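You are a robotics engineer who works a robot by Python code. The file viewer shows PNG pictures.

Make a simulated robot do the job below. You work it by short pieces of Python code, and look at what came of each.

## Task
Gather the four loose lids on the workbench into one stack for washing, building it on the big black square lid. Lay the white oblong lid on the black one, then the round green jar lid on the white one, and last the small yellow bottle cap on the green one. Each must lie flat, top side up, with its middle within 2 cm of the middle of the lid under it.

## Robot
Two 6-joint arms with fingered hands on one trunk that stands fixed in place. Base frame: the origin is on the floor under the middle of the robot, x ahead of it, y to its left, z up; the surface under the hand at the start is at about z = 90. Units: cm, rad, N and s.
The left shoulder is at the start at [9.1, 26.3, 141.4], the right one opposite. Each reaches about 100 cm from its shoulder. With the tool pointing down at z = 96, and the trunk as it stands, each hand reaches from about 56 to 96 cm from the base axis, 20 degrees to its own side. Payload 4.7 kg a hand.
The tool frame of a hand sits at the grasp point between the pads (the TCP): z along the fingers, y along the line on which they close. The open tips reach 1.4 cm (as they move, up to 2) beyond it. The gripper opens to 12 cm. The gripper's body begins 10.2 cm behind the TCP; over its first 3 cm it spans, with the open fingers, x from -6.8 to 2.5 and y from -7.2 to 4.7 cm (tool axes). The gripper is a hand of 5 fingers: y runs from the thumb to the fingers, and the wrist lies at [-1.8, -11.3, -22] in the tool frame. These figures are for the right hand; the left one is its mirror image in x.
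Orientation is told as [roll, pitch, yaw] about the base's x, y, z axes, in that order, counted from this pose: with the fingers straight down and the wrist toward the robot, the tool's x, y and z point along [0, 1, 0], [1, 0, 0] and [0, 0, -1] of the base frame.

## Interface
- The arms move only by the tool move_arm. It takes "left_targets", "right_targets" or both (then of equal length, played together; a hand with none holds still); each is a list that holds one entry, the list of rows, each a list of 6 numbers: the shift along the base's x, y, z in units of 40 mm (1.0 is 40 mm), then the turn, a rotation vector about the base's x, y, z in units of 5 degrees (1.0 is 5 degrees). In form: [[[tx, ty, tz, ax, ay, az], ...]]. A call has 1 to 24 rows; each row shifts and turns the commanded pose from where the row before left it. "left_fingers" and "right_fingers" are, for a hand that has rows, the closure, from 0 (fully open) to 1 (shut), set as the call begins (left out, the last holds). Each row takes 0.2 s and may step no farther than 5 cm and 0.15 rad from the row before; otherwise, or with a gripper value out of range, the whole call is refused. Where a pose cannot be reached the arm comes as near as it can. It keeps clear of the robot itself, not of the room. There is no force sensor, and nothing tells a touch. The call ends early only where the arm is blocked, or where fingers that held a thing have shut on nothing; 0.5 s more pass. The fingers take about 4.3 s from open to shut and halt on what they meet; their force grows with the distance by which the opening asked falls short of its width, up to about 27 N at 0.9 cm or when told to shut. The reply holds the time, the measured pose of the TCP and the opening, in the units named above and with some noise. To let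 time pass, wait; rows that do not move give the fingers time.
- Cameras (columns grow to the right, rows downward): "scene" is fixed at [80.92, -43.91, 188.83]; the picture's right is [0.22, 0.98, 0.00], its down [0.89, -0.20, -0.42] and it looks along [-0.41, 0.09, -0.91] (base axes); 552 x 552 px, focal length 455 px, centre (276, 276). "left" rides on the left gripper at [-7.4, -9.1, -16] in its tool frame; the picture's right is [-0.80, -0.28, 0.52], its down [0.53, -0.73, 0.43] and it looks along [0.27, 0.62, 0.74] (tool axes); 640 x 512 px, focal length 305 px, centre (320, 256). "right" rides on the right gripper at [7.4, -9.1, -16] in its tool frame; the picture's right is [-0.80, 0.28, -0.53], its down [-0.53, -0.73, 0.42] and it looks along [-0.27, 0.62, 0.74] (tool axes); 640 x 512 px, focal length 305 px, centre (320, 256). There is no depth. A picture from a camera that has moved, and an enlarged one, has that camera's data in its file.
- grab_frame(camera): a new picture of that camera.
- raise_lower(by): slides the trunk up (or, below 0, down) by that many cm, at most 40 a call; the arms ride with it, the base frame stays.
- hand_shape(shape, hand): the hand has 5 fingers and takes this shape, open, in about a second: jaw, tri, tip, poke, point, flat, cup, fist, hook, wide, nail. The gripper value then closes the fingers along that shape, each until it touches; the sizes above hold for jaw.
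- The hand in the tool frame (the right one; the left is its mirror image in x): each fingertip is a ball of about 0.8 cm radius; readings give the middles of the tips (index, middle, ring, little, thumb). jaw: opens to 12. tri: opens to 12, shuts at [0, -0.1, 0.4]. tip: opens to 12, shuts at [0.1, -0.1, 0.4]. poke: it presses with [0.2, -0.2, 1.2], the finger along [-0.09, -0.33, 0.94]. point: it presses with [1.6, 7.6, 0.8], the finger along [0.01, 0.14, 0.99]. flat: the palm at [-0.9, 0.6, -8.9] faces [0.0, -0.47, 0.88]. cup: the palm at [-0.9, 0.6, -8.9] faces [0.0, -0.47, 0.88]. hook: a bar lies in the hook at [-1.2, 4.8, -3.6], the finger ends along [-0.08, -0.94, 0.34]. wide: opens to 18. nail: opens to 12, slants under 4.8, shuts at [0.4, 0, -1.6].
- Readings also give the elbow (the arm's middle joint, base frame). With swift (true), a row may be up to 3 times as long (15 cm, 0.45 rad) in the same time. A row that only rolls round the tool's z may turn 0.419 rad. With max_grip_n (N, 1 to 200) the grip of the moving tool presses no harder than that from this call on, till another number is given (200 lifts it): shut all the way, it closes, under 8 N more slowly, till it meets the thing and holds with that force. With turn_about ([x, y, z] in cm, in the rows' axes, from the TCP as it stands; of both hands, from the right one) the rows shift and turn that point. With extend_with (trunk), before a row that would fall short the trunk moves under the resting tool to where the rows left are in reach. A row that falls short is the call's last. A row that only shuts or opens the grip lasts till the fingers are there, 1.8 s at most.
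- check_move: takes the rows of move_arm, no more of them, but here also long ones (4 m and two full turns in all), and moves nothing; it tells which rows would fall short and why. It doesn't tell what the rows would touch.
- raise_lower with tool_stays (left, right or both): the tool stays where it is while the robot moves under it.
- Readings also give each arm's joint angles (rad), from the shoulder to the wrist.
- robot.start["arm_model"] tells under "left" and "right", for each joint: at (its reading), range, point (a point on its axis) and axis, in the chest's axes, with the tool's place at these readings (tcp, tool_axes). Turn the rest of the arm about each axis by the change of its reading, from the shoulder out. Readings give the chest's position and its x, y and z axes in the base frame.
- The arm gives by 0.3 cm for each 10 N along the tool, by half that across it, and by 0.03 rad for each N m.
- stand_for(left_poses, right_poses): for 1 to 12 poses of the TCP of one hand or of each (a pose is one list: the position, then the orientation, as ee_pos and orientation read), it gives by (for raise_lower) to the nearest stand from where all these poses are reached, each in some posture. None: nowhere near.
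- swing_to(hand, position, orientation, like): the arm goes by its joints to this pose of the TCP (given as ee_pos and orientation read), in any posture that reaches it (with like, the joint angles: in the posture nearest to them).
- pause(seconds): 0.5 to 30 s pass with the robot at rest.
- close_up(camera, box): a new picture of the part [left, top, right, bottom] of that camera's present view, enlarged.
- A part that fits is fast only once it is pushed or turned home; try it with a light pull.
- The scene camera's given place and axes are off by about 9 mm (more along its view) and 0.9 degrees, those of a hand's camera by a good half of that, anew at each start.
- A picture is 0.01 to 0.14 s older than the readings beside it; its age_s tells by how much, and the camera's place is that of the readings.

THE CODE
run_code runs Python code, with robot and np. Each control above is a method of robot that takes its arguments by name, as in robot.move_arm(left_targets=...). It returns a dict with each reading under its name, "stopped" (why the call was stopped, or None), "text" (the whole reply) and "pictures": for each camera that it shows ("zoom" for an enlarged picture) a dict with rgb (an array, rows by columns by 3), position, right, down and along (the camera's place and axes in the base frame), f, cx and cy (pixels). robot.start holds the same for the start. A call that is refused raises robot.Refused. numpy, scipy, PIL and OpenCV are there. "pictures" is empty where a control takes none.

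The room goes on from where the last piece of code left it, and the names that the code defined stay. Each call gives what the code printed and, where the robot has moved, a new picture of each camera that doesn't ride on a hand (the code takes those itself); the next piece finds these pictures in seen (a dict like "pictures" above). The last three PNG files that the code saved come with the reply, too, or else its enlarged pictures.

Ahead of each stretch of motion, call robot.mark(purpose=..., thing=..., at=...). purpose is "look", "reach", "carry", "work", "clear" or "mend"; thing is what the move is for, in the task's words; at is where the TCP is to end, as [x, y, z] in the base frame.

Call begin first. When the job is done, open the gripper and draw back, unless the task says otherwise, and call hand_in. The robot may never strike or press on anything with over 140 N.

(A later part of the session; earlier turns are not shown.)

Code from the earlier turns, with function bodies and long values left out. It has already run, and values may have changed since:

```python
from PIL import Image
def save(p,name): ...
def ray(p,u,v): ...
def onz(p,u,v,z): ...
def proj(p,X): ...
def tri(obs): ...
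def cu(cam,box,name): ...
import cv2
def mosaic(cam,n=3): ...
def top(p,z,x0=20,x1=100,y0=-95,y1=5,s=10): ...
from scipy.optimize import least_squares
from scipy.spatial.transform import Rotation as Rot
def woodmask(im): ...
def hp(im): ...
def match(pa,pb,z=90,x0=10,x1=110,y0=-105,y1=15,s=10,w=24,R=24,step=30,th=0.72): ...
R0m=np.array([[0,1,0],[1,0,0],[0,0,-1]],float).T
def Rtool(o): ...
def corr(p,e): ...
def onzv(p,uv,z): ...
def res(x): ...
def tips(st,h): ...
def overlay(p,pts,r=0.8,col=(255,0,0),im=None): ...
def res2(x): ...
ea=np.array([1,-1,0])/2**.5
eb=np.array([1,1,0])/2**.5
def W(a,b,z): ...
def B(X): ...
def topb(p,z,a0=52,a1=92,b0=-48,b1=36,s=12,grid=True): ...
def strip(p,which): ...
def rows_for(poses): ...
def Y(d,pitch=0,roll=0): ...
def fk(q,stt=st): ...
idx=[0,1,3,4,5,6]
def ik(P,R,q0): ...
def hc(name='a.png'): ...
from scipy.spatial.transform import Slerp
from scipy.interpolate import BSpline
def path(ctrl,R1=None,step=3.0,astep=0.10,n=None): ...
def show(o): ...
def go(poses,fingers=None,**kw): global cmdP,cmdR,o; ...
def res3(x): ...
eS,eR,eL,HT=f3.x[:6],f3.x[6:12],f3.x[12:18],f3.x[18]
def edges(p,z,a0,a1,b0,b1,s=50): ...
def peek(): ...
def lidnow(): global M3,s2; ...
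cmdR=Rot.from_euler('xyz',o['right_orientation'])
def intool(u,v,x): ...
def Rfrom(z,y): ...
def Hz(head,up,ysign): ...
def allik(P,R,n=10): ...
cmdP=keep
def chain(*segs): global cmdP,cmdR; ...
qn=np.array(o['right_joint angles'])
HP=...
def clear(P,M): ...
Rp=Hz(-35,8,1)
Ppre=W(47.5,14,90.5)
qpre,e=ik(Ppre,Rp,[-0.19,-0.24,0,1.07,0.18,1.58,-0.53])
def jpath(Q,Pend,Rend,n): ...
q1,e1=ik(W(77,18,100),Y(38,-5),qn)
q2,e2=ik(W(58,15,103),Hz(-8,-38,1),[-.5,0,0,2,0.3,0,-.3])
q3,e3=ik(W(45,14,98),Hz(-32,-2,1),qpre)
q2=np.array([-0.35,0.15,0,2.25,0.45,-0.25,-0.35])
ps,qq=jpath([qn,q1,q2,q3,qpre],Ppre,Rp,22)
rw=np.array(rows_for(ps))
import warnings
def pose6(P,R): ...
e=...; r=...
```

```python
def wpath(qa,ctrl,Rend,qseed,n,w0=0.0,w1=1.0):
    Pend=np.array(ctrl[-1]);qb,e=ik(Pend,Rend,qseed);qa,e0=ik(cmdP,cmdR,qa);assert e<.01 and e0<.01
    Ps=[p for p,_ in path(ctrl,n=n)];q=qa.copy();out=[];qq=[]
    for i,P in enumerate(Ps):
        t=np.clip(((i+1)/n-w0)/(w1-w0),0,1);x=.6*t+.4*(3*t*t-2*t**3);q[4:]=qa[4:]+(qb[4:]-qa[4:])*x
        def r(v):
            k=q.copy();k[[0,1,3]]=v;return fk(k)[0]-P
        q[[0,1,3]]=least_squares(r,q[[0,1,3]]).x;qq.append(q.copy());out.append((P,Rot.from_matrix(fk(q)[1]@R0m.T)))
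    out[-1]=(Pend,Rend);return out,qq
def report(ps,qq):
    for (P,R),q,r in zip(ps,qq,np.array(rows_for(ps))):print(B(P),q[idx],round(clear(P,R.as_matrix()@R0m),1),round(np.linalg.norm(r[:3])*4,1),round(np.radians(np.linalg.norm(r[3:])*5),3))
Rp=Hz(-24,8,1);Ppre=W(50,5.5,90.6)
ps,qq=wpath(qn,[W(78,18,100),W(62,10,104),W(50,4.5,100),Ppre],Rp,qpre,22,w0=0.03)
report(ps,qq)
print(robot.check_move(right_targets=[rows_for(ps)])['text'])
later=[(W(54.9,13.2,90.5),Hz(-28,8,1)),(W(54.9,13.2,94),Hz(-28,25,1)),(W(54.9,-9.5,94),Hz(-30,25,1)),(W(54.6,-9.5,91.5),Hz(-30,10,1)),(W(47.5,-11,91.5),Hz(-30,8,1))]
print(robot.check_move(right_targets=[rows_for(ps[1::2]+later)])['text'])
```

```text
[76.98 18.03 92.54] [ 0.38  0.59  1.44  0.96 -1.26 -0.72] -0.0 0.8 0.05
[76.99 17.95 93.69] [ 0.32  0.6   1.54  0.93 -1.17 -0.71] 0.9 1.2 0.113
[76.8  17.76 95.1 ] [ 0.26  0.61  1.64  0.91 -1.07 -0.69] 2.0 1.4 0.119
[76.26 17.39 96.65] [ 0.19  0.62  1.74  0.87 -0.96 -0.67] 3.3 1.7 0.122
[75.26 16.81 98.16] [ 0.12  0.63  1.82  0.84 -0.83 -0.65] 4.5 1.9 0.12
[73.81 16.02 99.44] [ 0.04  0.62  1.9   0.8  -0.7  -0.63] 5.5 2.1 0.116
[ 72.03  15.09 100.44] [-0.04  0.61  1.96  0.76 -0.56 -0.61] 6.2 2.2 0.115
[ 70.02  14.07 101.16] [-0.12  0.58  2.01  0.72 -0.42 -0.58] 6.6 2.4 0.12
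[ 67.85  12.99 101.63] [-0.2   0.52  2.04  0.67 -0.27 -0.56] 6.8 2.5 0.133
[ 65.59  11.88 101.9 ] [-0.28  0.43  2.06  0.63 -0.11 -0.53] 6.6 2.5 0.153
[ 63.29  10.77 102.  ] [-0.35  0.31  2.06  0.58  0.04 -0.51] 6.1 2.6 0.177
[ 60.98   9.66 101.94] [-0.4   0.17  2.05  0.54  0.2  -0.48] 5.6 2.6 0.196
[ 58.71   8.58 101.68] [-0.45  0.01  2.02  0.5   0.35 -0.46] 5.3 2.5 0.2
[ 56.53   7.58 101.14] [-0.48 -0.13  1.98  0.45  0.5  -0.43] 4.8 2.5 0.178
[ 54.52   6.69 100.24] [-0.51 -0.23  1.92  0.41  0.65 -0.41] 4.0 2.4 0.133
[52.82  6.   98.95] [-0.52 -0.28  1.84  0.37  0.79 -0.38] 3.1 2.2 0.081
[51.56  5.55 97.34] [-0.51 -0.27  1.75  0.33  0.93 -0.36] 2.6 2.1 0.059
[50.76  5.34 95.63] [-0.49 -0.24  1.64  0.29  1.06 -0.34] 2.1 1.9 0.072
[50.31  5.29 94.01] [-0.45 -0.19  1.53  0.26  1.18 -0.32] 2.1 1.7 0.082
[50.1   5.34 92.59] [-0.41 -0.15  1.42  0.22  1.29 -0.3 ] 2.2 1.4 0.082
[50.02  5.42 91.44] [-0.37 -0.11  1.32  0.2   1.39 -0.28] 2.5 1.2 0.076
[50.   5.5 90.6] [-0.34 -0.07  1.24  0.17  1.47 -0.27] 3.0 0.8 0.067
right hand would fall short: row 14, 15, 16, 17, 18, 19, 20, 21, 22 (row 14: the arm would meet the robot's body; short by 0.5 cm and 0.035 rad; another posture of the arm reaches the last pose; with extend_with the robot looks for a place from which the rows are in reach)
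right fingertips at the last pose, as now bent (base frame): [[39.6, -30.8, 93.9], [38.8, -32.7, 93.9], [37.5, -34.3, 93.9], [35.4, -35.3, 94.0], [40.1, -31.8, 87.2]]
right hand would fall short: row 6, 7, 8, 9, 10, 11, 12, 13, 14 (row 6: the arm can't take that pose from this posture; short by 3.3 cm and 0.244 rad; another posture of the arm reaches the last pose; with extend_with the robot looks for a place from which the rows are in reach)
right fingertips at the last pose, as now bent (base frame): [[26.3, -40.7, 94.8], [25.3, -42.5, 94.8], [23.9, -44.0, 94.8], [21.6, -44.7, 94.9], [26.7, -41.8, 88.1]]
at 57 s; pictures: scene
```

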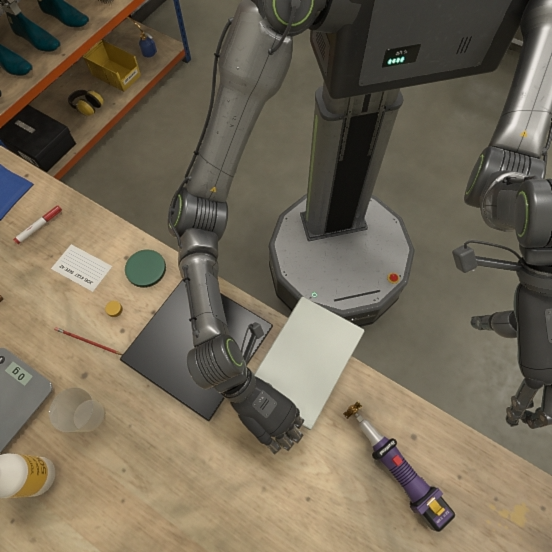

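```python
def optpath(qq,qa,n,cmin,q1min=-0.06,guide=None,wg=0.01):
    qa,_=ik(cmdP,cmdR,qa);qb=qq[-1];m=8;k=3
    kn=np.r_[[0]*k,np.linspace(0,1,m-k+1),[1]*k];u=np.linspace(0,1,len(qq)+1);Bm=BSpline.design_matrix(u,kn,k).toarray()
    Q0=np.linalg.lstsq(Bm,np.vstack([qa,qq]),rcond=None)[0]
    def mk(x):
        Q=Q0.copy();Q[0]=qa;Q[-1]=qb;Q[1:-1][:,idx]=x.reshape(m-2,6);return Q
    def r(x):
        qs=Bm@mk(x);F=[fk(q) for q in qs];Ps=np.array([f_[0] for f_ in F])
        cl=np.array([clear(f_[0],f_[1]) for f_ in F])[1:]
        return np.r_[np.diff(qs,axis=0).ravel(),4*np.diff(qs,2,axis=0).ravel(),np.maximum(0,q1min-qs[1:-1,1])*20,np.maximum(0,cmin-cl)*.5,(wg*(Ps[1:]-guide)).ravel()]
    s=least_squares(r,Q0[1:-1][:,idx].ravel(),max_nfev=25);qs=(Bm@mk(s.x))[1:]
    return [(fk(q)[0],Rot.from_matrix(fk(q)[1]@R0m.T)) for q in qs],qs
Rp=Hz(-22,8,1);Ppre=W(50.5,5.0,90.6)
ps0,qq0=wpath(qn,[W(78,18,100),W(62,10,102),W(50.5,3.5,99),Ppre],Rp,qpre,20,w0=0.03)
cm=np.r_[0.2,1.3,2.5,[3.5]*11,3,2.6,2.5,2.5,2.5,2.5]
ps,qq=optpath(qq0,qn,20,cm,guide=np.array([p for p,_ in ps0]),wg=0.03)
ps[-1]=(Ppre,Rp);report(ps,qq)
print(robot.check_move(right_targets=[rows_for(ps+later[:4])])['text'])
```

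```text
[78.09 18.7  93.07] [ 0.33  0.58  1.51  0.91 -1.12 -0.7 ] 0.2 1.9 0.191
[78.43 18.95 94.64] [ 0.25  0.58  1.61  0.84 -0.95 -0.66] 1.3 1.6 0.179
[77.92 18.83 96.21] [ 0.17  0.57  1.71  0.78 -0.78 -0.63] 2.5 1.7 0.166
[76.71 18.38 97.58] [ 0.09  0.55  1.78  0.72 -0.62 -0.6 ] 3.5 1.9 0.153
[74.99 17.59 98.58] [ 0.01  0.51  1.84  0.65 -0.45 -0.57] 4.1 2.1 0.142
[72.99 16.49 99.27] [-0.07  0.47  1.88  0.59 -0.29 -0.53] 4.5 2.4 0.134
[70.82 15.14 99.76] [-0.15  0.41  1.91  0.53 -0.13 -0.5 ] 4.6 2.6 0.13
[ 68.57  13.63 100.19] [-0.21  0.35  1.92  0.47  0.02 -0.47] 4.2 2.7 0.126
[ 66.26  12.08 100.65] [-0.28  0.28  1.92  0.41  0.17 -0.44] 4.0 2.8 0.123
[ 63.96  10.55 101.02] [-0.33  0.21  1.92  0.36  0.32 -0.41] 4.5 2.8 0.117
[ 61.72   9.08 101.18] [-0.38  0.14  1.9   0.31  0.46 -0.38] 4.4 2.7 0.106
[ 59.58   7.75 100.98] [-0.41  0.08  1.87  0.27  0.6  -0.35] 4.0 2.5 0.092
[ 57.58   6.62 100.35] [-0.44  0.03  1.82  0.23  0.73 -0.32] 3.5 2.4 0.075
[55.74  5.73 99.32] [-0.46 -0.01  1.76  0.21  0.85 -0.3 ] 3.5 2.3 0.06
[54.1   5.12 97.99] [-0.47 -0.03  1.69  0.19  0.97 -0.29] 3.3 2.2 0.047
[52.76  4.78 96.43] [-0.46 -0.05  1.61  0.17  1.08 -0.27] 3.4 2.1 0.037
[51.79  4.66 94.75] [-0.44 -0.06  1.52  0.16  1.18 -0.26] 3.0 1.9 0.03
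[51.14  4.7  93.12] [-0.41 -0.06  1.43  0.16  1.28 -0.25] 2.9 1.8 0.029
[50.75  4.82 91.68] [-0.38 -0.06  1.33  0.17  1.37 -0.24] 3.0 1.5 0.031
[50.5  5.  90.6] [-0.34 -0.05  1.24  0.17  1.46 -0.23] 3.3 1.1 0.038
every row is in reach
right fingertips at the last pose, as now bent (base frame): [[32.3, -44.6, 94.8], [31.3, -46.4, 94.8], [29.8, -47.9, 94.8], [27.6, -48.6, 94.8], [32.9, -45.8, 88.1]]
at 57 s; pictures: scene
```

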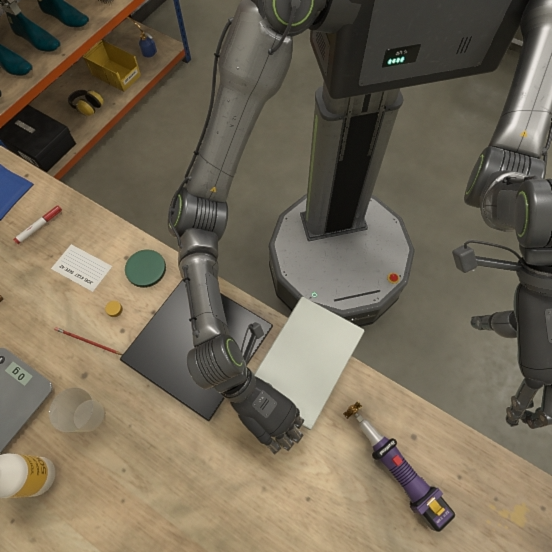

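```python
def resample(ps,n,ease=.35,lin=3.0):
    P=np.array([cmdP]+[p for p,_ in ps]);R=Rot.concatenate([cmdR]+[r for _,r in ps])
    ds=np.maximum(np.linalg.norm(np.diff(P,axis=0),axis=1)/lin,(R[1:]*R[:-1].inv()).magnitude()/0.12)+1e-6;s=np.r_[0,np.cumsum(ds)];s/=s[-1]
    t=np.arange(1,n+1)/n;e=np.clip((1-ease)*t+ease*(3*t*t-2*t**3),0,1);sl=Slerp(s,R)
    return [(np.array([np.interp(x,s,P[:,i]) for i in range(3)]),sl(x)) for x in e]
ps=[(P+[0,0,0.7*max(0,1-i/14)],R) for i,(P,R) in enumerate(ps)]
ps2=resample(ps,24)
rw=np.array(rows_for(ps2));print(np.radians(np.linalg.norm(rw[:,3:],axis=1)*5))
c=robot.check_move(right_targets=[rows_for(ps2)])['text'];print(c)
if c.startswith('every'):
    robot.mark(purpose='reach',thing='white oblong lid',at=W(54.9,13.2,90.5).tolist())
    go(ps2)
    p=hc('b.png')
```

```text
[0.07 0.07 0.08 0.09 0.09 0.1  0.1  0.1  0.11 0.11 0.11 0.11 0.11 0.11
 0.11 0.11 0.09 0.08 0.06 0.05 0.04 0.03 0.03 0.05]
right hand would fall short: row 13, 14, 15, 16, 17, 18, 19, 20, 21, 22, 23, 24 (row 13: the arm can't take that pose from this posture; short by 1.1 cm and 0.052 rad; another posture of the arm reaches the last pose; with extend_with the robot looks for a place from which the rows are in reach)
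right fingertips at the last pose, as now bent (base frame): [[39.6, -31.5, 93.9], [38.8, -33.4, 93.9], [37.6, -35.0, 93.9], [35.5, -36.1, 94.0], [40.1, -32.5, 87.2]]
at 57 s; pictures: scene
```

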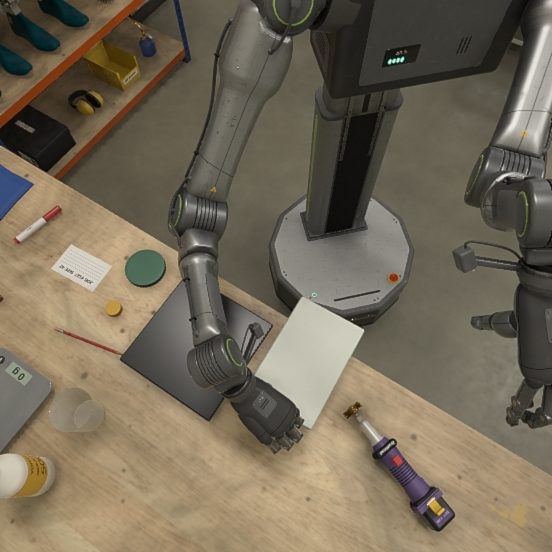

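```python
PA,RA=W(75,17,100.5),ps[2][1]
PB,RB=W(53.5,4,98.3),ps[14][1]
qA,e1=ik(PA,RA,qq[2]);qB,e2=ik(PB,RB,qq[14]);print(qA,e1,qB,e2,RB.as_euler('xyz'))
for t in np.linspace(0,1,9):
    P,M,pts=fk(qA+(qB-qA)*t);print(B(P),round(clear(P,M),1))
pA=path([W(78,18,95),PA],RA,n=6)
print(np.radians(np.linalg.norm(np.array(rows_for(pA))[:,3:],axis=1)*5),[round(clear(P,R.as_matrix()@R0m),1) for P,R in pA])
print(robot.check_move(right_targets=[rows_for(pA)])['text'])
```

```text
[ 0.13  0.63  0.    1.89  0.73 -0.87 -0.47] 2.094879967521032e-14 [-0.49 -0.03  0.    1.72  0.19  0.97 -0.28] 3.102616742580291e-14 [-1.34 -1.52  0.96]
[ 75.   17.  100.5] 6.8
[74.28 17.73 98.65] 4.4
[73.2  17.5  97.29] 2.6
[71.62 16.41 96.39] 1.4
[69.45 14.6  95.92] 0.4
[66.59 12.25 95.89] -0.3
[62.98  9.57 96.29] -0.4
[58.6   6.75 97.1 ] 0.3
[53.5  4.  98.3] 4.0
[0.06 0.1  0.11 0.11 0.1  0.06] [np.float64(0.0), np.float64(1.5), np.float64(3.2), np.float64(4.8), np.float64(6.0), np.float64(6.8)]
every row is in reach
right fingertips at the last pose, as now bent (base frame): [[67.6, -38.6, 101.0], [68.4, -40.3, 101.7], [69.1, -41.8, 102.9], [69.4, -43.0, 104.9], [62.7, -43.0, 98.9]]
at 57 s; pictures: scene
```

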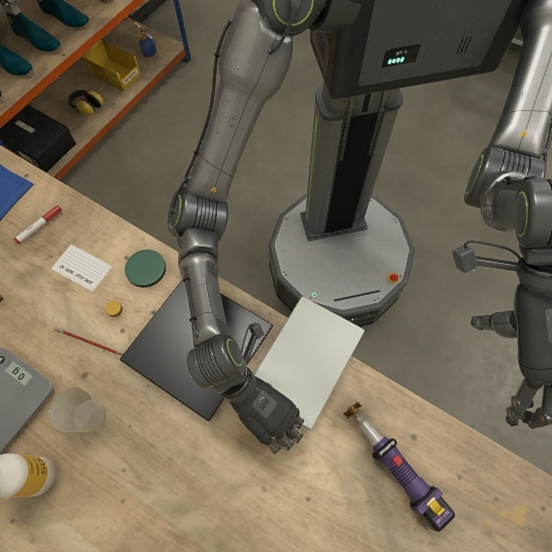

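```python
PA,RA=W(72.5,14.5,104),ps[3][1]
PB,RB=W(55.5,3,101.8),ps[13][1]
qA,e1=ik(PA,RA,qq[3]);qB,e2=ik(PB,RB,qq[13]);print(qA,e1,qB,e2,RB.as_euler('xyz'))
for t in np.linspace(0,1,9):
    P,M,pts=fk(qA+(qB-qA)*t);print(B(P),round(clear(P,M),1))
pA=path([W(78.5,18,97),PA],RA,n=8)
print(np.radians(np.linalg.norm(np.array(rows_for(pA))[:,3:],axis=1)*5),[round(float(clear(P,R.as_matrix()@R0m)),1) for P,R in pA])
print(robot.check_move(right_targets=[rows_for(pA)])['text'])
```

```text
[-0.    0.68  0.    2.06  0.61 -0.72 -0.32] 1.13683824301306e-11 [-0.52  0.03  0.    1.87  0.25  0.81 -0.31] 2.4563349486471505e-11 [-0.99 -1.48  0.63]
[ 72.5  14.5 104. ] 9.9
[ 71.4   15.04 102.85] 8.3
[ 70.14  14.85 102.01] 7.2
[ 68.66  13.99 101.42] 6.2
[ 66.89  12.53 101.07] 5.3
[ 64.74  10.57 100.93] 4.6
[ 62.15   8.24 101.  ] 4.3
[ 59.08   5.66 101.29] 4.3
[ 55.5   3.  101.8] 5.6
[0.05 0.08 0.1  0.11 0.11 0.1  0.08 0.05] [0.1, 1.5, 3.3, 5.1, 6.8, 8.2, 9.3, 9.9]
every row is in reach
right fingertips at the last pose, as now bent (base frame): [[64.0, -38.7, 104.9], [64.7, -40.4, 105.7], [65.2, -42.0, 106.9], [65.1, -43.2, 109.0], [59.4, -42.8, 102.0]]
at 57 s; pictures: scene
```

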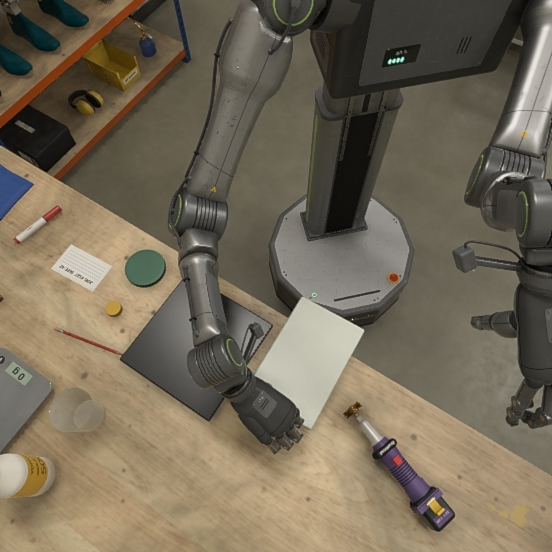

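```python
robot.mark(purpose='reach',thing='white oblong lid',at=W(54.9,13.2,90.5).tolist())
go(pA)
o=robot.swing_to(hand='right',position=PB.tolist(),orientation=RB.as_euler('xyz').tolist(),like=qB.tolist())
cmdP,cmdR=PB,RB;show(o);print(o['text'])
pB=path([W(51,3.5,97),Ppre],Rp,n=7)
print([round(float(clear(P,R.as_matrix()@R0m)),1) for P,R in pB])
print(robot.check_move(right_targets=[rows_for(pB+later)])['text'])
p=hc('b.png')
```

```text
t 59.0 stopped None tcp(b) [ 72.62  14.59 103.82] cmd [ 72.5  14.5 104. ] ori [-0.478, -0.495, 0.629] w 4.8 q [-0.003, 0.677, 0.0, 2.072, 0.597, -0.726, -0.307]
[[72.77, 17.87, 104.71], [74.5, 17.23, 105.47], [75.92, 16.32, 106.74], [76.66, 15.51, 108.91], [72.27, 11.65, 101.87]]
[[0.67, 3.29, 0.51], [-1.32, 3.33, 0.6], [-3.35, 3.34, 0.03], [-5.14, 3.77, -1.56], [0.04, -3.53, 0.33]]
Traceback (most recent call last):
  File "code47", line 4, in <module>
    o=robot.swing_to(hand='right',position=PB.tolist(),orientation=RB.as_euler('xyz').tolist(),like=qB.tolist())
Refused: it found no way there; nothing moved
at 59 s; pictures: scene
```

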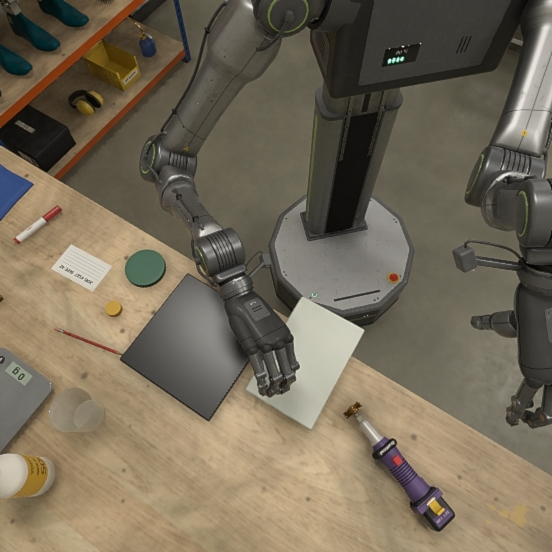

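```python
qn=np.array(o['right_joint angles']);print(RA.as_euler('xyz'),robot.stand_for(right_poses=[pose6(PB,RB)])['text'])
def jlin(qa,qb,n):
    t=np.arange(1,n+1)/n
    return [(fk(qa+(qb-qa)*x)[0],Rot.from_matrix(fk(qa+(qb-qa)*x)[1]@R0m.T)) for x in t]
for n in(9,10,11,12,13,14):
    pj=jlin(qA,qB,n);rw=np.array(rows_for(pj))
    print(n,np.radians(np.linalg.norm(rw[:,3:],axis=1)*5).max(),robot.check_move(right_targets=[rows_for(pj)])['text'].split('\n')[0])
```

```text
[-0.48 -0.5   0.64] by: 0.0
9 0.13301624625482167 every row is in reach
10 0.11982587535643693 every row is in reach
11 0.10901512378985626 every row is in reach
12 0.09999340532006704 every row is in reach
13 0.09235061339336154 every row is in reach
14 0.08579307883055316 every row is in reach
at 59 s; pictures: scene
```

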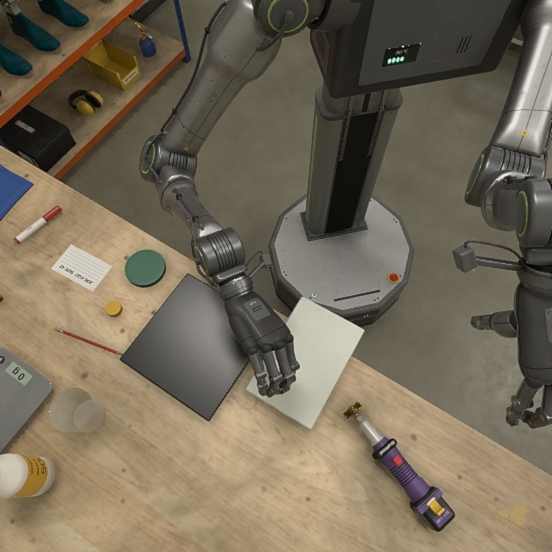

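```python
pj=jlin(qA,qB,11)
cmdP,cmdR=PB,RB;pB=path([W(51,2.5,99.5),Ppre],Rp,n=7);cmdP,cmdR=PA,RA
print([round(float(clear(P,R.as_matrix()@R0m)),1) for P,R in pj+pB])
c=robot.check_move(right_targets=[rows_for(pj+pB+later)])['text'];print(c)
if c.startswith('every'):
    go(pj+pB);p=hc('b.png')
```

```text
[8.7, 7.8, 7.0, 6.2, 5.5, 5.0, 4.6, 4.4, 4.3, 4.4, 5.6, 5.6, 5.4, 4.7, 4.1, 3.4, 3.1, 3.3]
every row is in reach
right fingertips at the last pose, as now bent (base frame): [[26.3, -40.7, 94.8], [25.3, -42.5, 94.8], [23.9, -43.9, 94.8], [21.6, -44.7, 94.9], [26.7, -41.7, 88.1]]
t 63.8 stopped None tcp(b) [50.63  5.01 90.55] cmd [50.5  5.  90.6] ori [3.109, -1.435, 2.79] w 4.8 q [-0.346, -0.052, 0.0, 1.251, 0.168, 1.457, -0.229]
[[50.43, 5.63, 93.88], [51.28, 3.83, 93.92], [51.56, 1.74, 93.85], [50.75, -0.54, 94.05], [51.35, 5.37, 87.1]]
[[0.67, 3.29, 0.51], [-1.32, 3.33, 0.6], [-3.35, 3.34, 0.03], [-5.14, 3.77, -1.56], [0.04, -3.53, 0.33]]
at 64 s; pictures: scene, b.png
```

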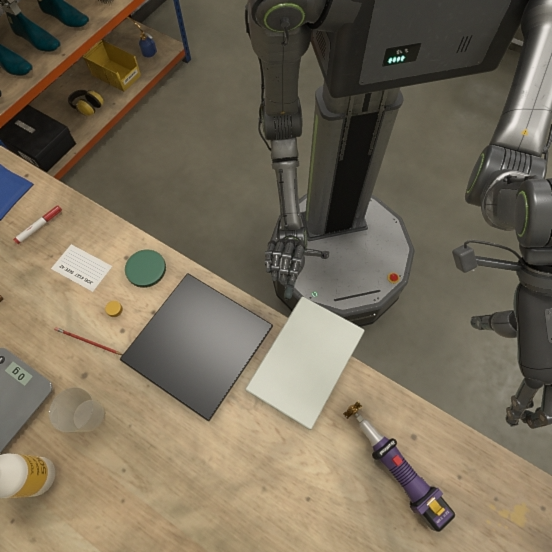

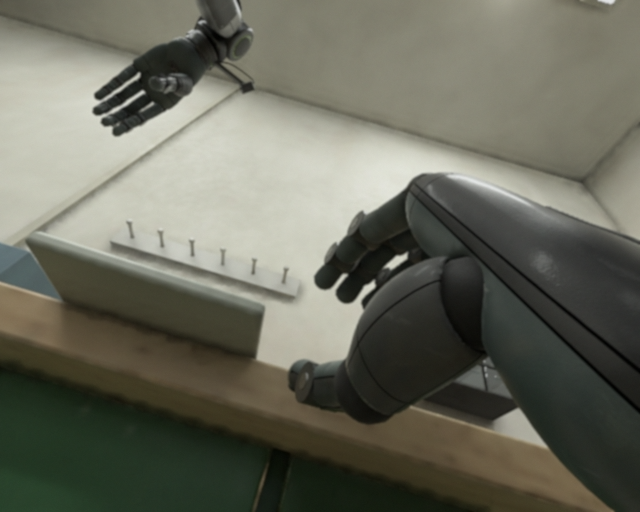

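```python
r3=corr(cu('right',[0,180,340,452],'a.png'),eR);im=r3['rgb'].copy()
def poly(im,p,pts,col):
    uv=proj(p,np.array(pts));cv2.polylines(im,[np.round(uv*8).astype(np.int32)],False,col,1,cv2.LINE_AA,3)
for z,c in((89.85,(255,0,0)),(90.9,(0,0,255))):poly(im,r3,[W(57.3,25.45,z),W(50.55,25.25,z),W(51.1,9.0,z),W(57.3,9.2,z)],c)
poly(im,r3,[W(57.3,30,89.85),W(57.3,0,89.85)],(0,255,0))
Image.fromarray(im).save('a.png')
S4=corr(mosaic('scene',4),eS);Image.fromarray(topb(S4,HT+.8,45,92,-42,36,13)).save('b.png')
```

```text
at 64 s; pictures: a.png, b.png
```

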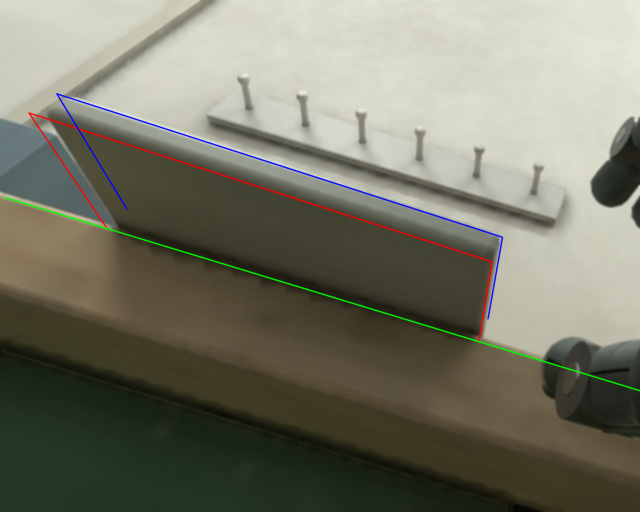

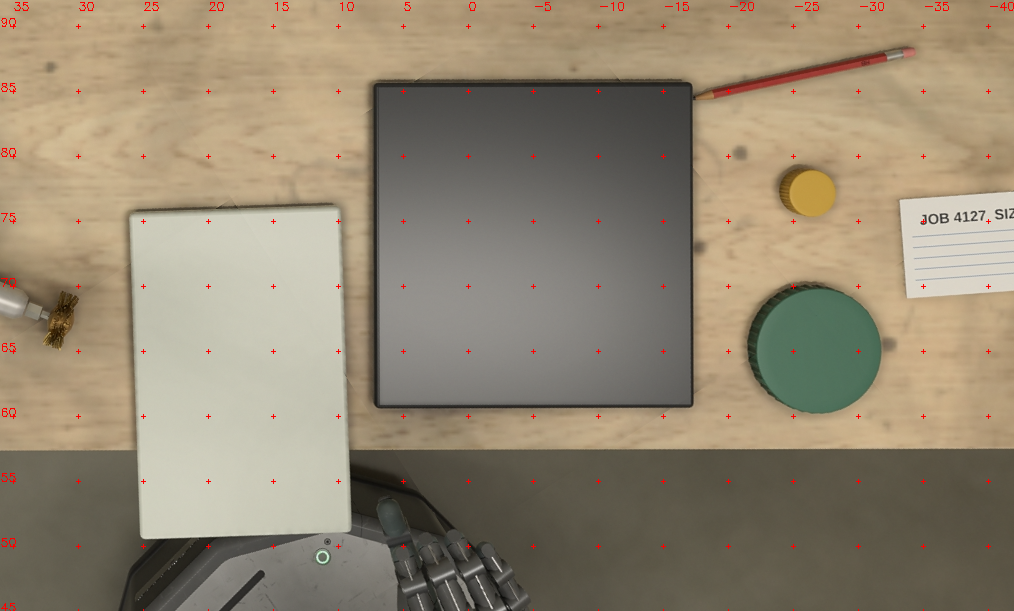

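```python
Rg=Hz(-28,8,1)
go(path([W(54.6,13.4,90.55)],Rg,n=6),fingers=0.84)
p=hc('a.png')
if not o['stopped']:
    go([(cmdP,cmdR)]*5,fingers=1,max_grip_n=27)
    p=hc('b.png');cu('scene',[230,270,390,430],'c.png')
```

```text
t 65.4 stopped None tcp(b) [54.73 13.77 90.35] cmd [54.6  13.4  90.55] ori [3.097, -1.43, 2.699] w 2.78 q [-0.138, -0.112, 0.0, 1.089, 0.223, 1.475, -0.407]
[[54.67, 14.46, 92.6], [55.3, 12.57, 92.62], [55.42, 10.52, 92.67], [54.48, 8.38, 92.68], [55.45, 13.99, 88.13]]
[[0.69, 2.2, 0.46], [-1.31, 2.23, 0.51], [-3.3, 2.36, 0.03], [-5.07, 2.59, -1.48], [-0.02, -2.3, 0.43]]
t 67.5 stopped None tcp(b) [54.84 13.51 90.45] cmd [54.6  13.4  90.55] ori [3.126, -1.43, 2.672] w 0.58 q [-0.138, -0.11, 0.0, 1.089, 0.222, 1.475, -0.408]
[[54.88, 14.54, 91.71], [55.54, 12.4, 91.78], [55.75, 10.32, 91.74], [54.81, 8.19, 91.01], [55.23, 13.74, 89.35]]
[[0.97, 1.2, 0.52], [-1.27, 1.27, 0.53], [-3.32, 1.29, 0.11], [-5.08, 0.79, -1.5], [0.1, -1.15, 0.29]]
at 68 s; pictures: scene, a.png, b.png, c.png
```

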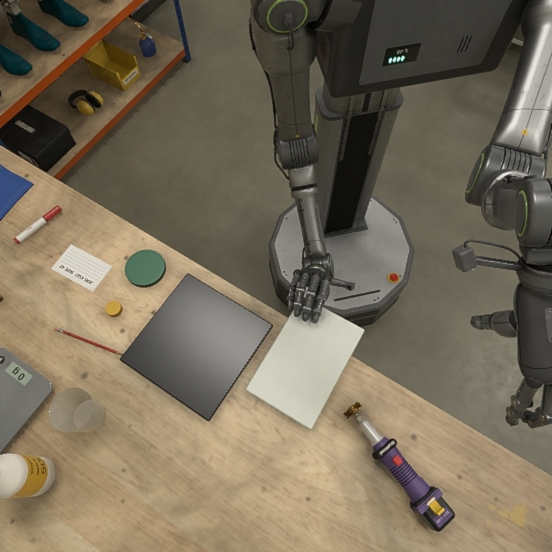

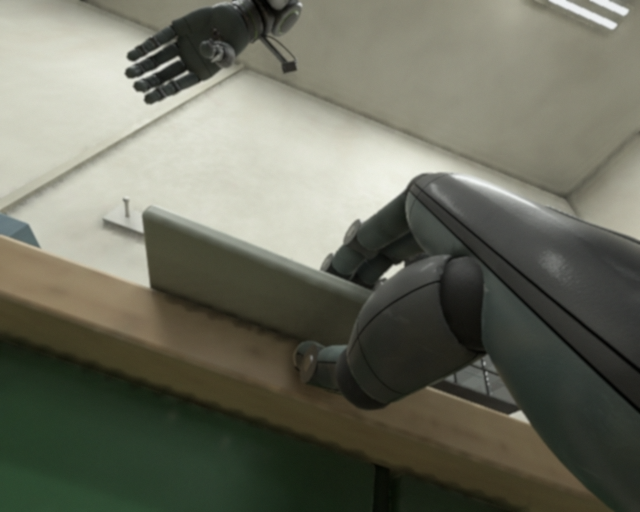

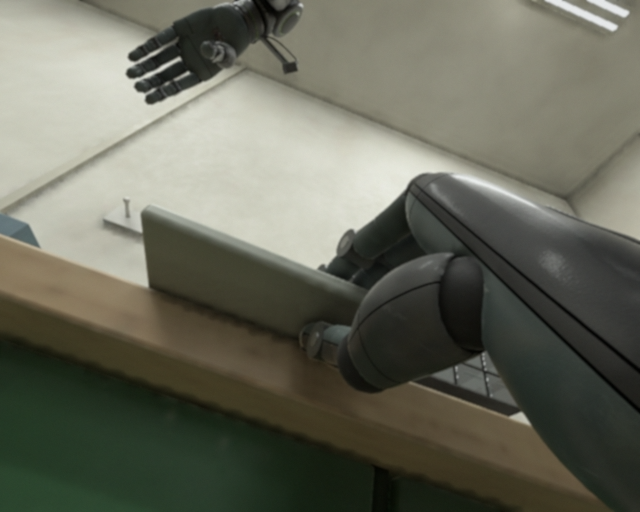

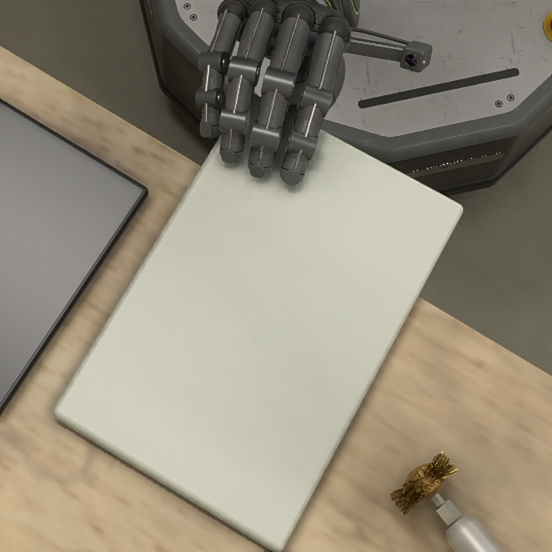

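```python
robot.mark(purpose='carry',thing='white oblong lid',at=W(54.6,-8.9,91.6).tolist())
go(path([W(54.6,13.4,93.1)],Hz(-28,13,1),n=5))
p=hc('a.png');l=corr(cu('left',[400,200,640,512],'b.png'),eL);s3=corr(cu('scene',[220,270,390,440],'c.png'),eS)
```

```text
t 69.0 stopped None tcp(b) [54.74 13.4  93.01] cmd [54.6 13.4 93.1] ori [3.12, -1.343, 2.675] w 0.58 q [-0.131, -0.101, 0.0, 1.122, 0.201, 1.515, -0.414]
[[54.68, 14.39, 94.3], [55.23, 12.14, 94.19], [55.49, 10.14, 94.08], [54.66, 8.06, 93.42], [55.19, 13.74, 91.88]]
[[0.97, 1.2, 0.52], [-1.34, 1.13, 0.37], [-3.33, 1.11, 0.02], [-5.08, 0.79, -1.5], [0.19, -1.22, 0.26]]
at 69 s; pictures: scene, a.png, b.png, c.png
```

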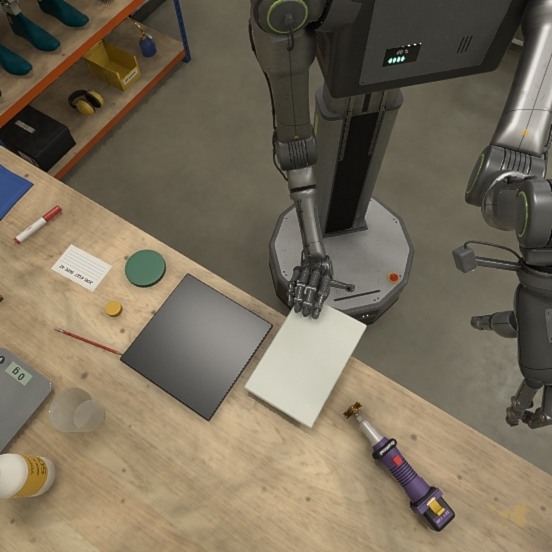

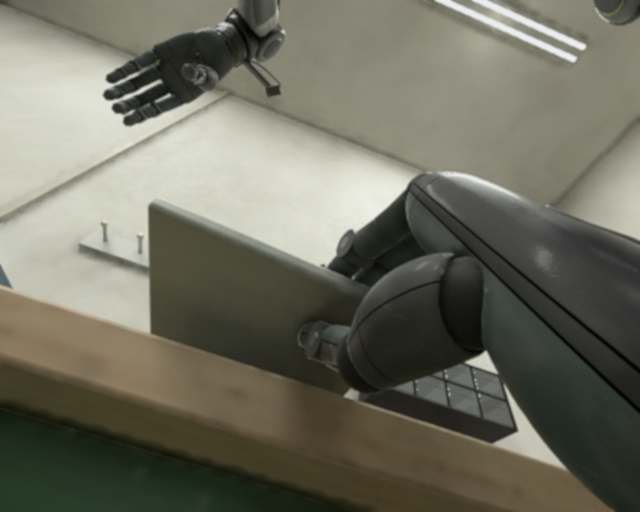

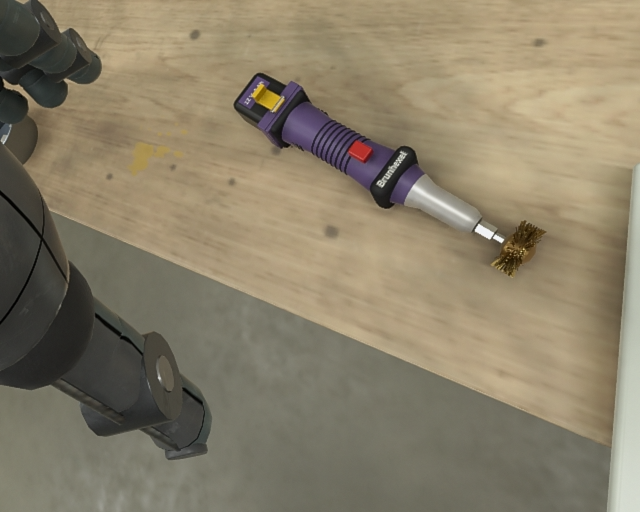

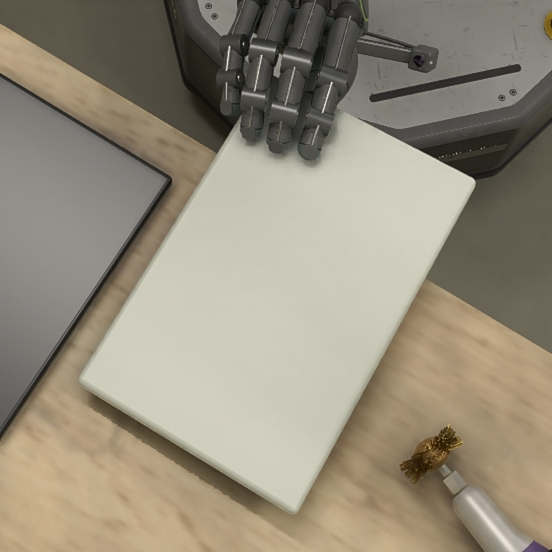

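```python
def fitlid(obs,lines,x0):
    C={'nl':[-12.45,8.05,0],'nr':[-12.45,-8.05,0],'fl':[12.45,8.05,0],'fr':[12.45,-8.05,0]}
    def pt(x,c):
        v=Rot.from_euler('xyz',x[3:]).apply(c)+x[:3];return W(*v)
    def r(x):
        out=[(proj(p_,pt(x,C[k]))-uv)/p_['f']*np.linalg.norm(pt(x,C[k])-p_['position']) for p_,k,uv in obs]
        t=tips(o,'right');mid=B((t[0]*.6+t[1]*.4+t[4])/2)-[0,0,.15]
        out.append([Rot.from_euler('xyz',x[3:]).inv().apply(mid-x[:3])[2]])
        return np.concatenate(out)
    s=least_squares(r,x0);print(s.x[:3],np.degrees(s.x[3:]),s.fun,{k:B(pt(s.x,c)) for k,c in C.items()});return s.x
xl=fitlid([(s3,'fl',(296,513)),(s3,'nl',(475,180)),(s3,'fr',(80,384)),(l,'fl',(635,166)),(p,'nl',(152,203))],[],[63.4,17.5,93,0,0,0])
```

```text
[63.41 17.34 92.92] [3.74 1.28 2.24] [-0.02  0.03 -0.16 -0.01 -0.15 -0.01 -0.05 -0.02 -0.09 -0.21  0.03] {'nl': array([50.67, 24.88, 93.72]), 'nr': array([51.28,  8.83, 92.67]), 'fl': array([75.55, 25.86, 93.16]), 'fr': array([76.15,  9.8 , 92.11])}
at 69 s; pictures: none, as the robot has not moved
```

```python
Bm_=np.stack([ea,eb,[0,0,1]],1)
def levelrot(x): return Rot.from_matrix(Bm_@Rot.from_euler('xyz',x[3:]).inv().as_matrix()@Bm_.T)
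Rc=levelrot(xl)*cmdR
ps=path([W(54.6,12,94.6),W(54.6,-8,94.6),W(54.6,-8.6,92.7)],Rc,n=12)
c=robot.check_move(right_targets=[rows_for(ps)])['text'];print(c)
if c.startswith('every'):
    go(ps)
    p=hc('a.png');s3=corr(cu('scene',[115,235,300,420],'c.png'),eS)
```

```text
every row is in reach
right fingertips at the last pose, as now bent (base frame): [[33.3, -43.9, 93.9], [32.1, -45.8, 94.0], [30.8, -47.3, 94.0], [28.7, -48.2, 93.5], [33.2, -44.8, 91.6]]
t 72.0 stopped None tcp(b) [54.54 -8.49 92.62] cmd [54.6 -8.6 92.7] ori [-2.861, -1.334, 2.345] w 0.57 q [-0.414, 0.148, 0.0, 1.264, 0.368, 1.585, -0.291]
[[54.49, -7.83, 93.85], [54.97, -9.68, 93.89], [55.27, -11.6, 93.91], [54.26, -13.79, 93.38], [54.95, -8.41, 91.48]]
[[0.57, 1.21, 0.41], [-1.34, 1.13, 0.37], [-3.27, 1.07, 0.15], [-5.08, 0.79, -1.5], [0.05, -1.2, 0.15]]
at 72 s; pictures: scene, a.png, c.png
```

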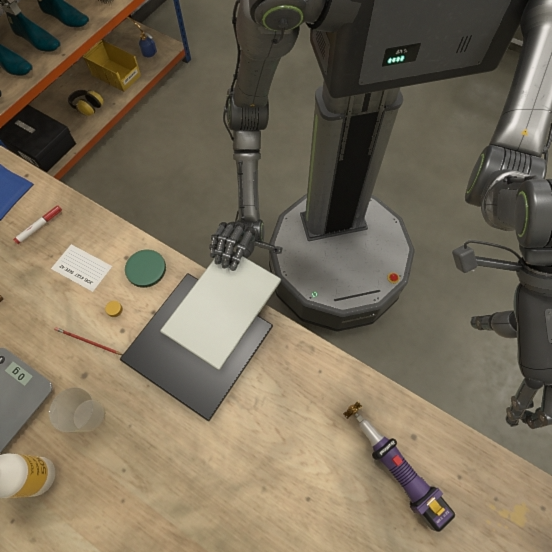

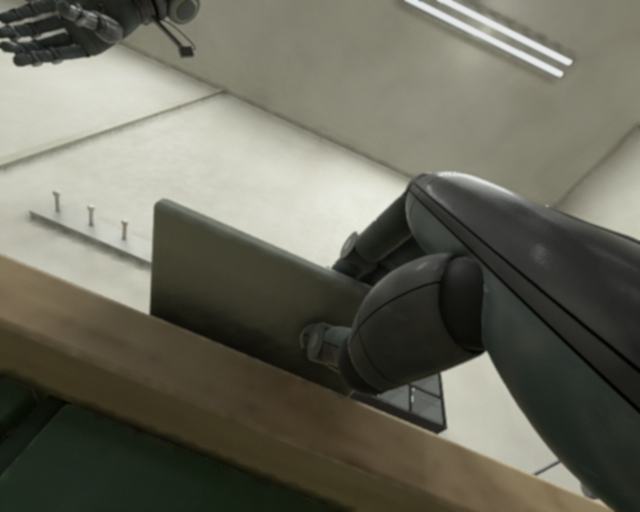

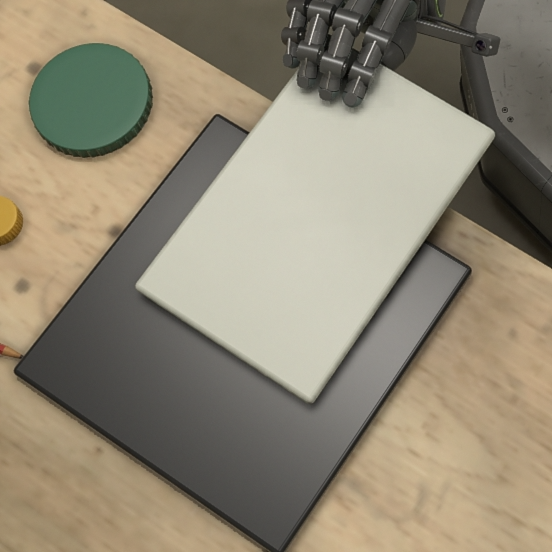

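```python
xl=fitlid([(s3,'fl',(313,402)),(s3,'nl',(494,133)),(s3,'fr',(136,287)),(p,'nl',(158,202))],[],[63.4,-5,93,0,0,0])
Image.fromarray(topb(s3,92.2,45,92,-22,12,16)).save('b.png')
```

```text
[63.35 -5.09 92.26] [-0.38  1.81  0.55] [-0.09 -0.01  0.01 -0.17 -0.02  0.08 -0.12 -0.   -0.03] {'nl': array([50.82,  2.84, 92.6 ]), 'nr': array([ 50.98, -13.25,  92.7 ]), 'fl': array([75.71,  3.08, 91.81]), 'fr': array([ 75.87, -13.02,  91.92])}
at 72 s; pictures: b.png
```

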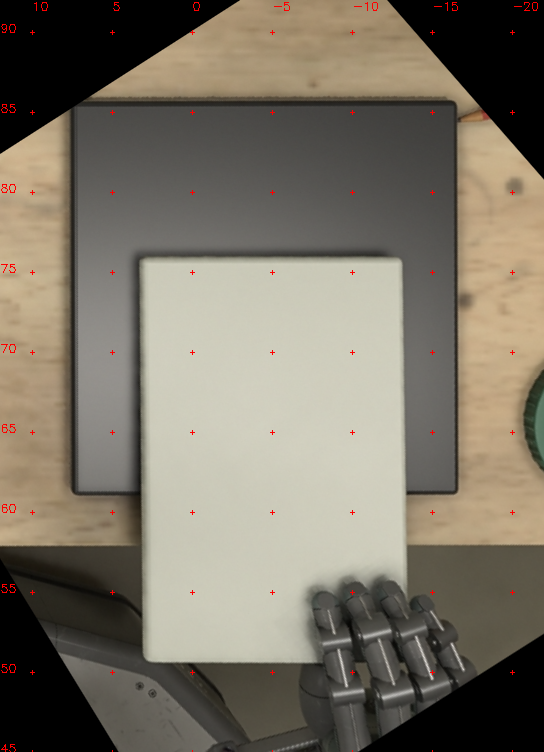

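```python
go(path([W(55.0,-8.55,91.55)],n=4))
p=hc('a.png')
robot.mark(purpose='clear',thing='white oblong lid',at=W(47,-10,91.6).tolist())
go([(cmdP,cmdR)]*4,fingers=0.8)
p=hc('b.png');s3=corr(cu('scene',[115,235,300,420],'c.png'),eS)
Image.fromarray(topb(s3,91.7,45,92,-22,12,16)).save('c.png')
```

```text
t 73.2 stopped None tcp(b) [55.08 -8.37 91.53] cmd [55.   -8.55 91.55] ori [-2.868, -1.329, 2.353] w 0.56 q [-0.382, 0.154, 0.0, 1.197, 0.374, 1.621, -0.281]
[[55.04, -7.32, 92.71], [55.44, -9.57, 92.76], [55.65, -11.57, 92.76], [54.8, -13.66, 92.28], [55.65, -8.27, 90.45]]
[[0.94, 1.15, 0.52], [-1.33, 1.11, 0.3], [-3.32, 1.05, -0.04], [-5.08, 0.79, -1.5], [0.01, -1.19, 0.31]]
t 75.5 stopped None tcp(b) [54.84 -8.41 91.52] cmd [55.   -8.55 91.55] ori [-2.87, -1.329, 2.353] w 3.72 q [-0.384, 0.152, 0.0, 1.199, 0.374, 1.621, -0.281]
[[54.48, -7.63, 94.17], [55.0, -9.54, 94.36], [55.19, -11.59, 94.38], [54.01, -13.74, 94.25], [55.81, -8.33, 88.99]]
[[0.68, 2.66, 0.48], [-1.31, 2.72, 0.5], [-3.33, 2.69, 0.14], [-5.1, 2.85, -1.56], [0.0, -2.69, 0.34]]
at 76 s; pictures: scene, a.png, b.png, c.png
```

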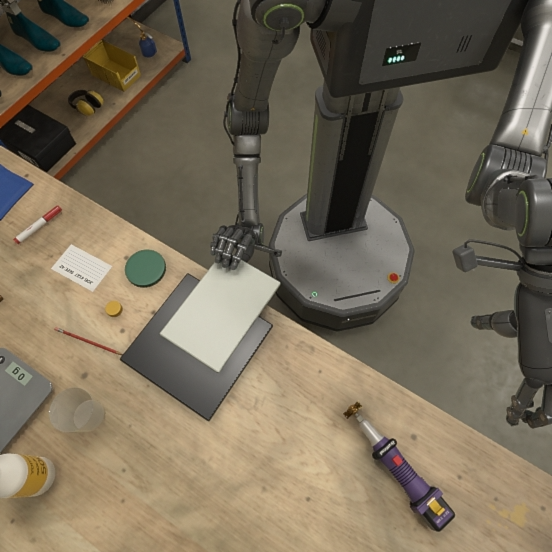

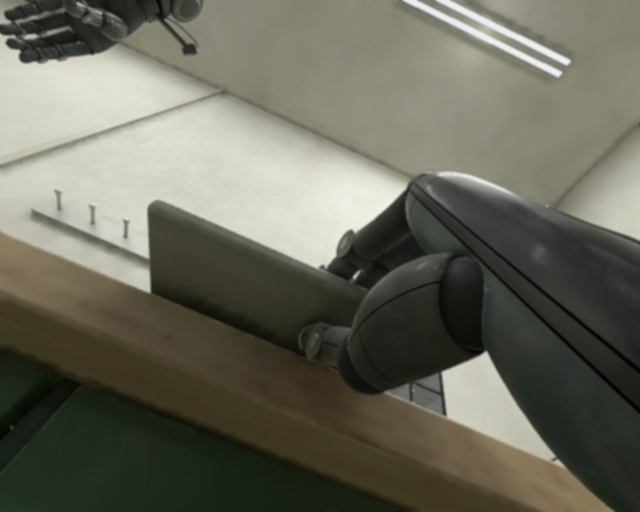

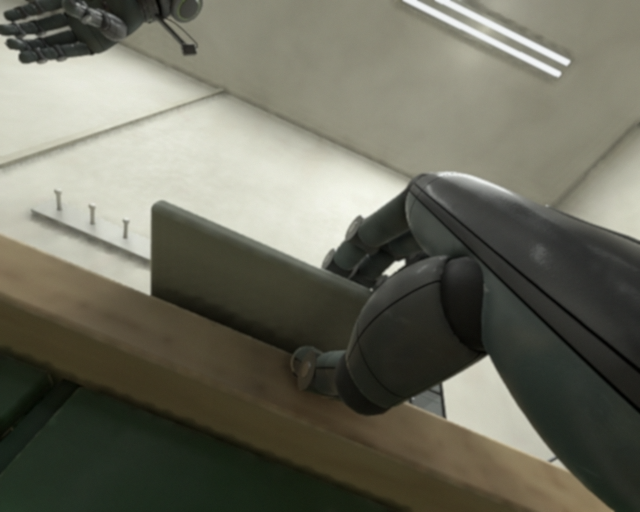

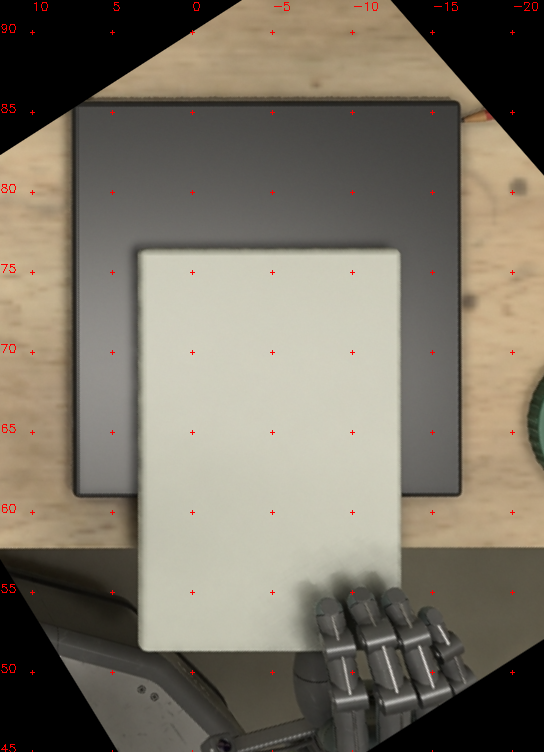

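```python
qn=np.array(o['right_joint angles'])
for name,R,Ps in[('y45',Y(45),[W(45.5,-8,91.85),W(56.5,-8,91.85)]),('y68',Y(68),[W(47,-6,91.85),W(58,-6,91.85)]),('y45p-20',Y(45,-20),[W(45.5,-8,92.5),W(56.5,-8,92.5)]),('y0p-35',Y(0,-35),[W(50,-4,94),W(60.5,-4,94)]),('y20p-35',Y(20,-35),[W(50,-3,94),W(60.5,-3,94)]),('y-30p-35',Y(-30,-35),[W(50,-4,94),W(60.5,-4,94)]),
   ('green45',Y(45),[W(65,-26.5,91.6),W(65,-26.5,96),W(73,-5,96),W(77.3,-26,91.6),W(77.3,-26,97),W(73,-5,105)]),('green30',Y(30),[W(65,-26.5,91.6),W(65,-26.5,96),W(73,-5,96)])]:
    for P in Ps: print(name,B(P),[q[idx] for q in allik(P,R,10)])
```

```text
y45 [45.5  -8.   91.85] [array([-0.57,  0.86,  2.35,  1.02, -0.98, -0.47]), array([-0.57,  0.86,  2.35, -2.12,  0.97,  2.67])]
y45 [56.5  -8.   91.85] [array([-0.41,  1.02,  2.09,  1.28, -0.91, -0.61]), array([-0.41,  1.02,  2.09, -1.86,  0.91,  2.54])]
y68 [47.   -6.   91.85] [array([-0.4 ,  0.85,  2.23, -1.85,  1.21,  2.25]), array([-0.4 ,  0.85,  2.23,  1.29, -1.21, -0.89])]
y68 [58.   -6.   91.85] [array([-0.23,  0.96,  1.95, -1.66,  1.21,  2.09])]
y45p-20 [45.5 -8.  92.5] [array([-0.72,  0.9 ,  2.18,  1.65, -0.55, -1.12])]
y45p-20 [56.5 -8.  92.5] [array([-0.54,  1.03,  1.95,  1.94, -0.61, -1.28]), array([-0.54,  1.03,  1.95, -1.2 ,  0.61,  1.86])]
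y0p-35 [50. -4. 94.] [array([-0.77,  0.41,  2.29,  0.17, -0.25,  0.21])]
y0p-35 [60.5 -4.  94. ] [array([-0.59,  0.66,  2.15, -0.05, -0.27,  0.68])]
y20p-35 [50. -3. 94.] [array([-0.71,  0.64,  2.19,  1.46, -0.24, -0.95]), array([-0.71,  0.64,  2.19, -1.68,  0.24,  2.2 ])]
y20p-35 [60.5 -3.  94. ] [array([-0.55,  0.82,  2.  ,  1.82, -0.21, -1.12]), array([-0.55,  0.82,  2.  , -1.32,  0.21,  2.02])]
y-30p-35 [50. -4. 94.] [array([-0.75, -0.08,  2.36, -0.57, -0.48,  0.61]), array([-0.75, -0.08,  2.36,  2.57,  0.48, -2.53])]
y-30p-35 [60.5 -4.  94. ] [array([-0.52,  0.25,  2.27, -0.57, -0.73,  0.88]), array([-0.52,  0.25,  2.27,  2.57,  0.73, -2.26])]
green45 [ 65.  -26.5  91.6] [array([-0.66,  1.33,  1.64,  2.17, -0.72, -1.49]), array([-0.66,  1.33,  1.64, -0.97,  0.72,  1.65])]
green45 [ 65.  -26.5  96. ] [array([-0.79,  1.51,  1.71,  2.45, -0.6 , -1.63]), array([-0.79,  1.51,  1.71, -0.69,  0.6 ,  1.51])]
green45 [73. -5. 96.] [array([-0.05,  1.07,  1.68, -1.62,  1.1 ,  2.32]), array([-0.05,  1.07,  1.68,  1.52, -1.1 , -0.82])]
green45 [ 77.3 -26.   91.6] [array([-0.25,  1.22,  1.21, -1.12,  1.09,  1.64]), array([-0.25,  1.22,  1.21,  2.02, -1.09, -1.51])]
green45 [ 77.3 -26.   97. ] [array([-0.33,  1.35,  1.31,  2.15, -1.04, -1.47]), array([-0.33,  1.35,  1.31, -0.99,  1.04,  1.67])]
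green45 [ 73.  -5. 105.] [array([-0.06,  1.28,  1.79, -1.47,  1.06,  2.44]), array([-0.06,  1.28,  1.79,  1.67, -1.06, -0.7 ])]
green30 [ 65.  -26.5  91.6] [array([-0.74,  1.35,  1.73,  2.14, -0.48, -1.25])]
green30 [ 65.  -26.5  96. ] [array([-0.9 ,  1.56,  1.8 ,  2.61, -0.34, -1.57]), array([-0.9 ,  1.56,  1.8 , -0.53,  0.34,  1.57])]
green30 [73. -5. 96.] [array([-0.11,  1.08,  1.78,  1.34, -0.97, -0.46]), array([-0.11,  1.08,  1.78, -1.8 ,  0.97,  2.68])]
at 76 s; pictures: none, as the robot has not moved
```

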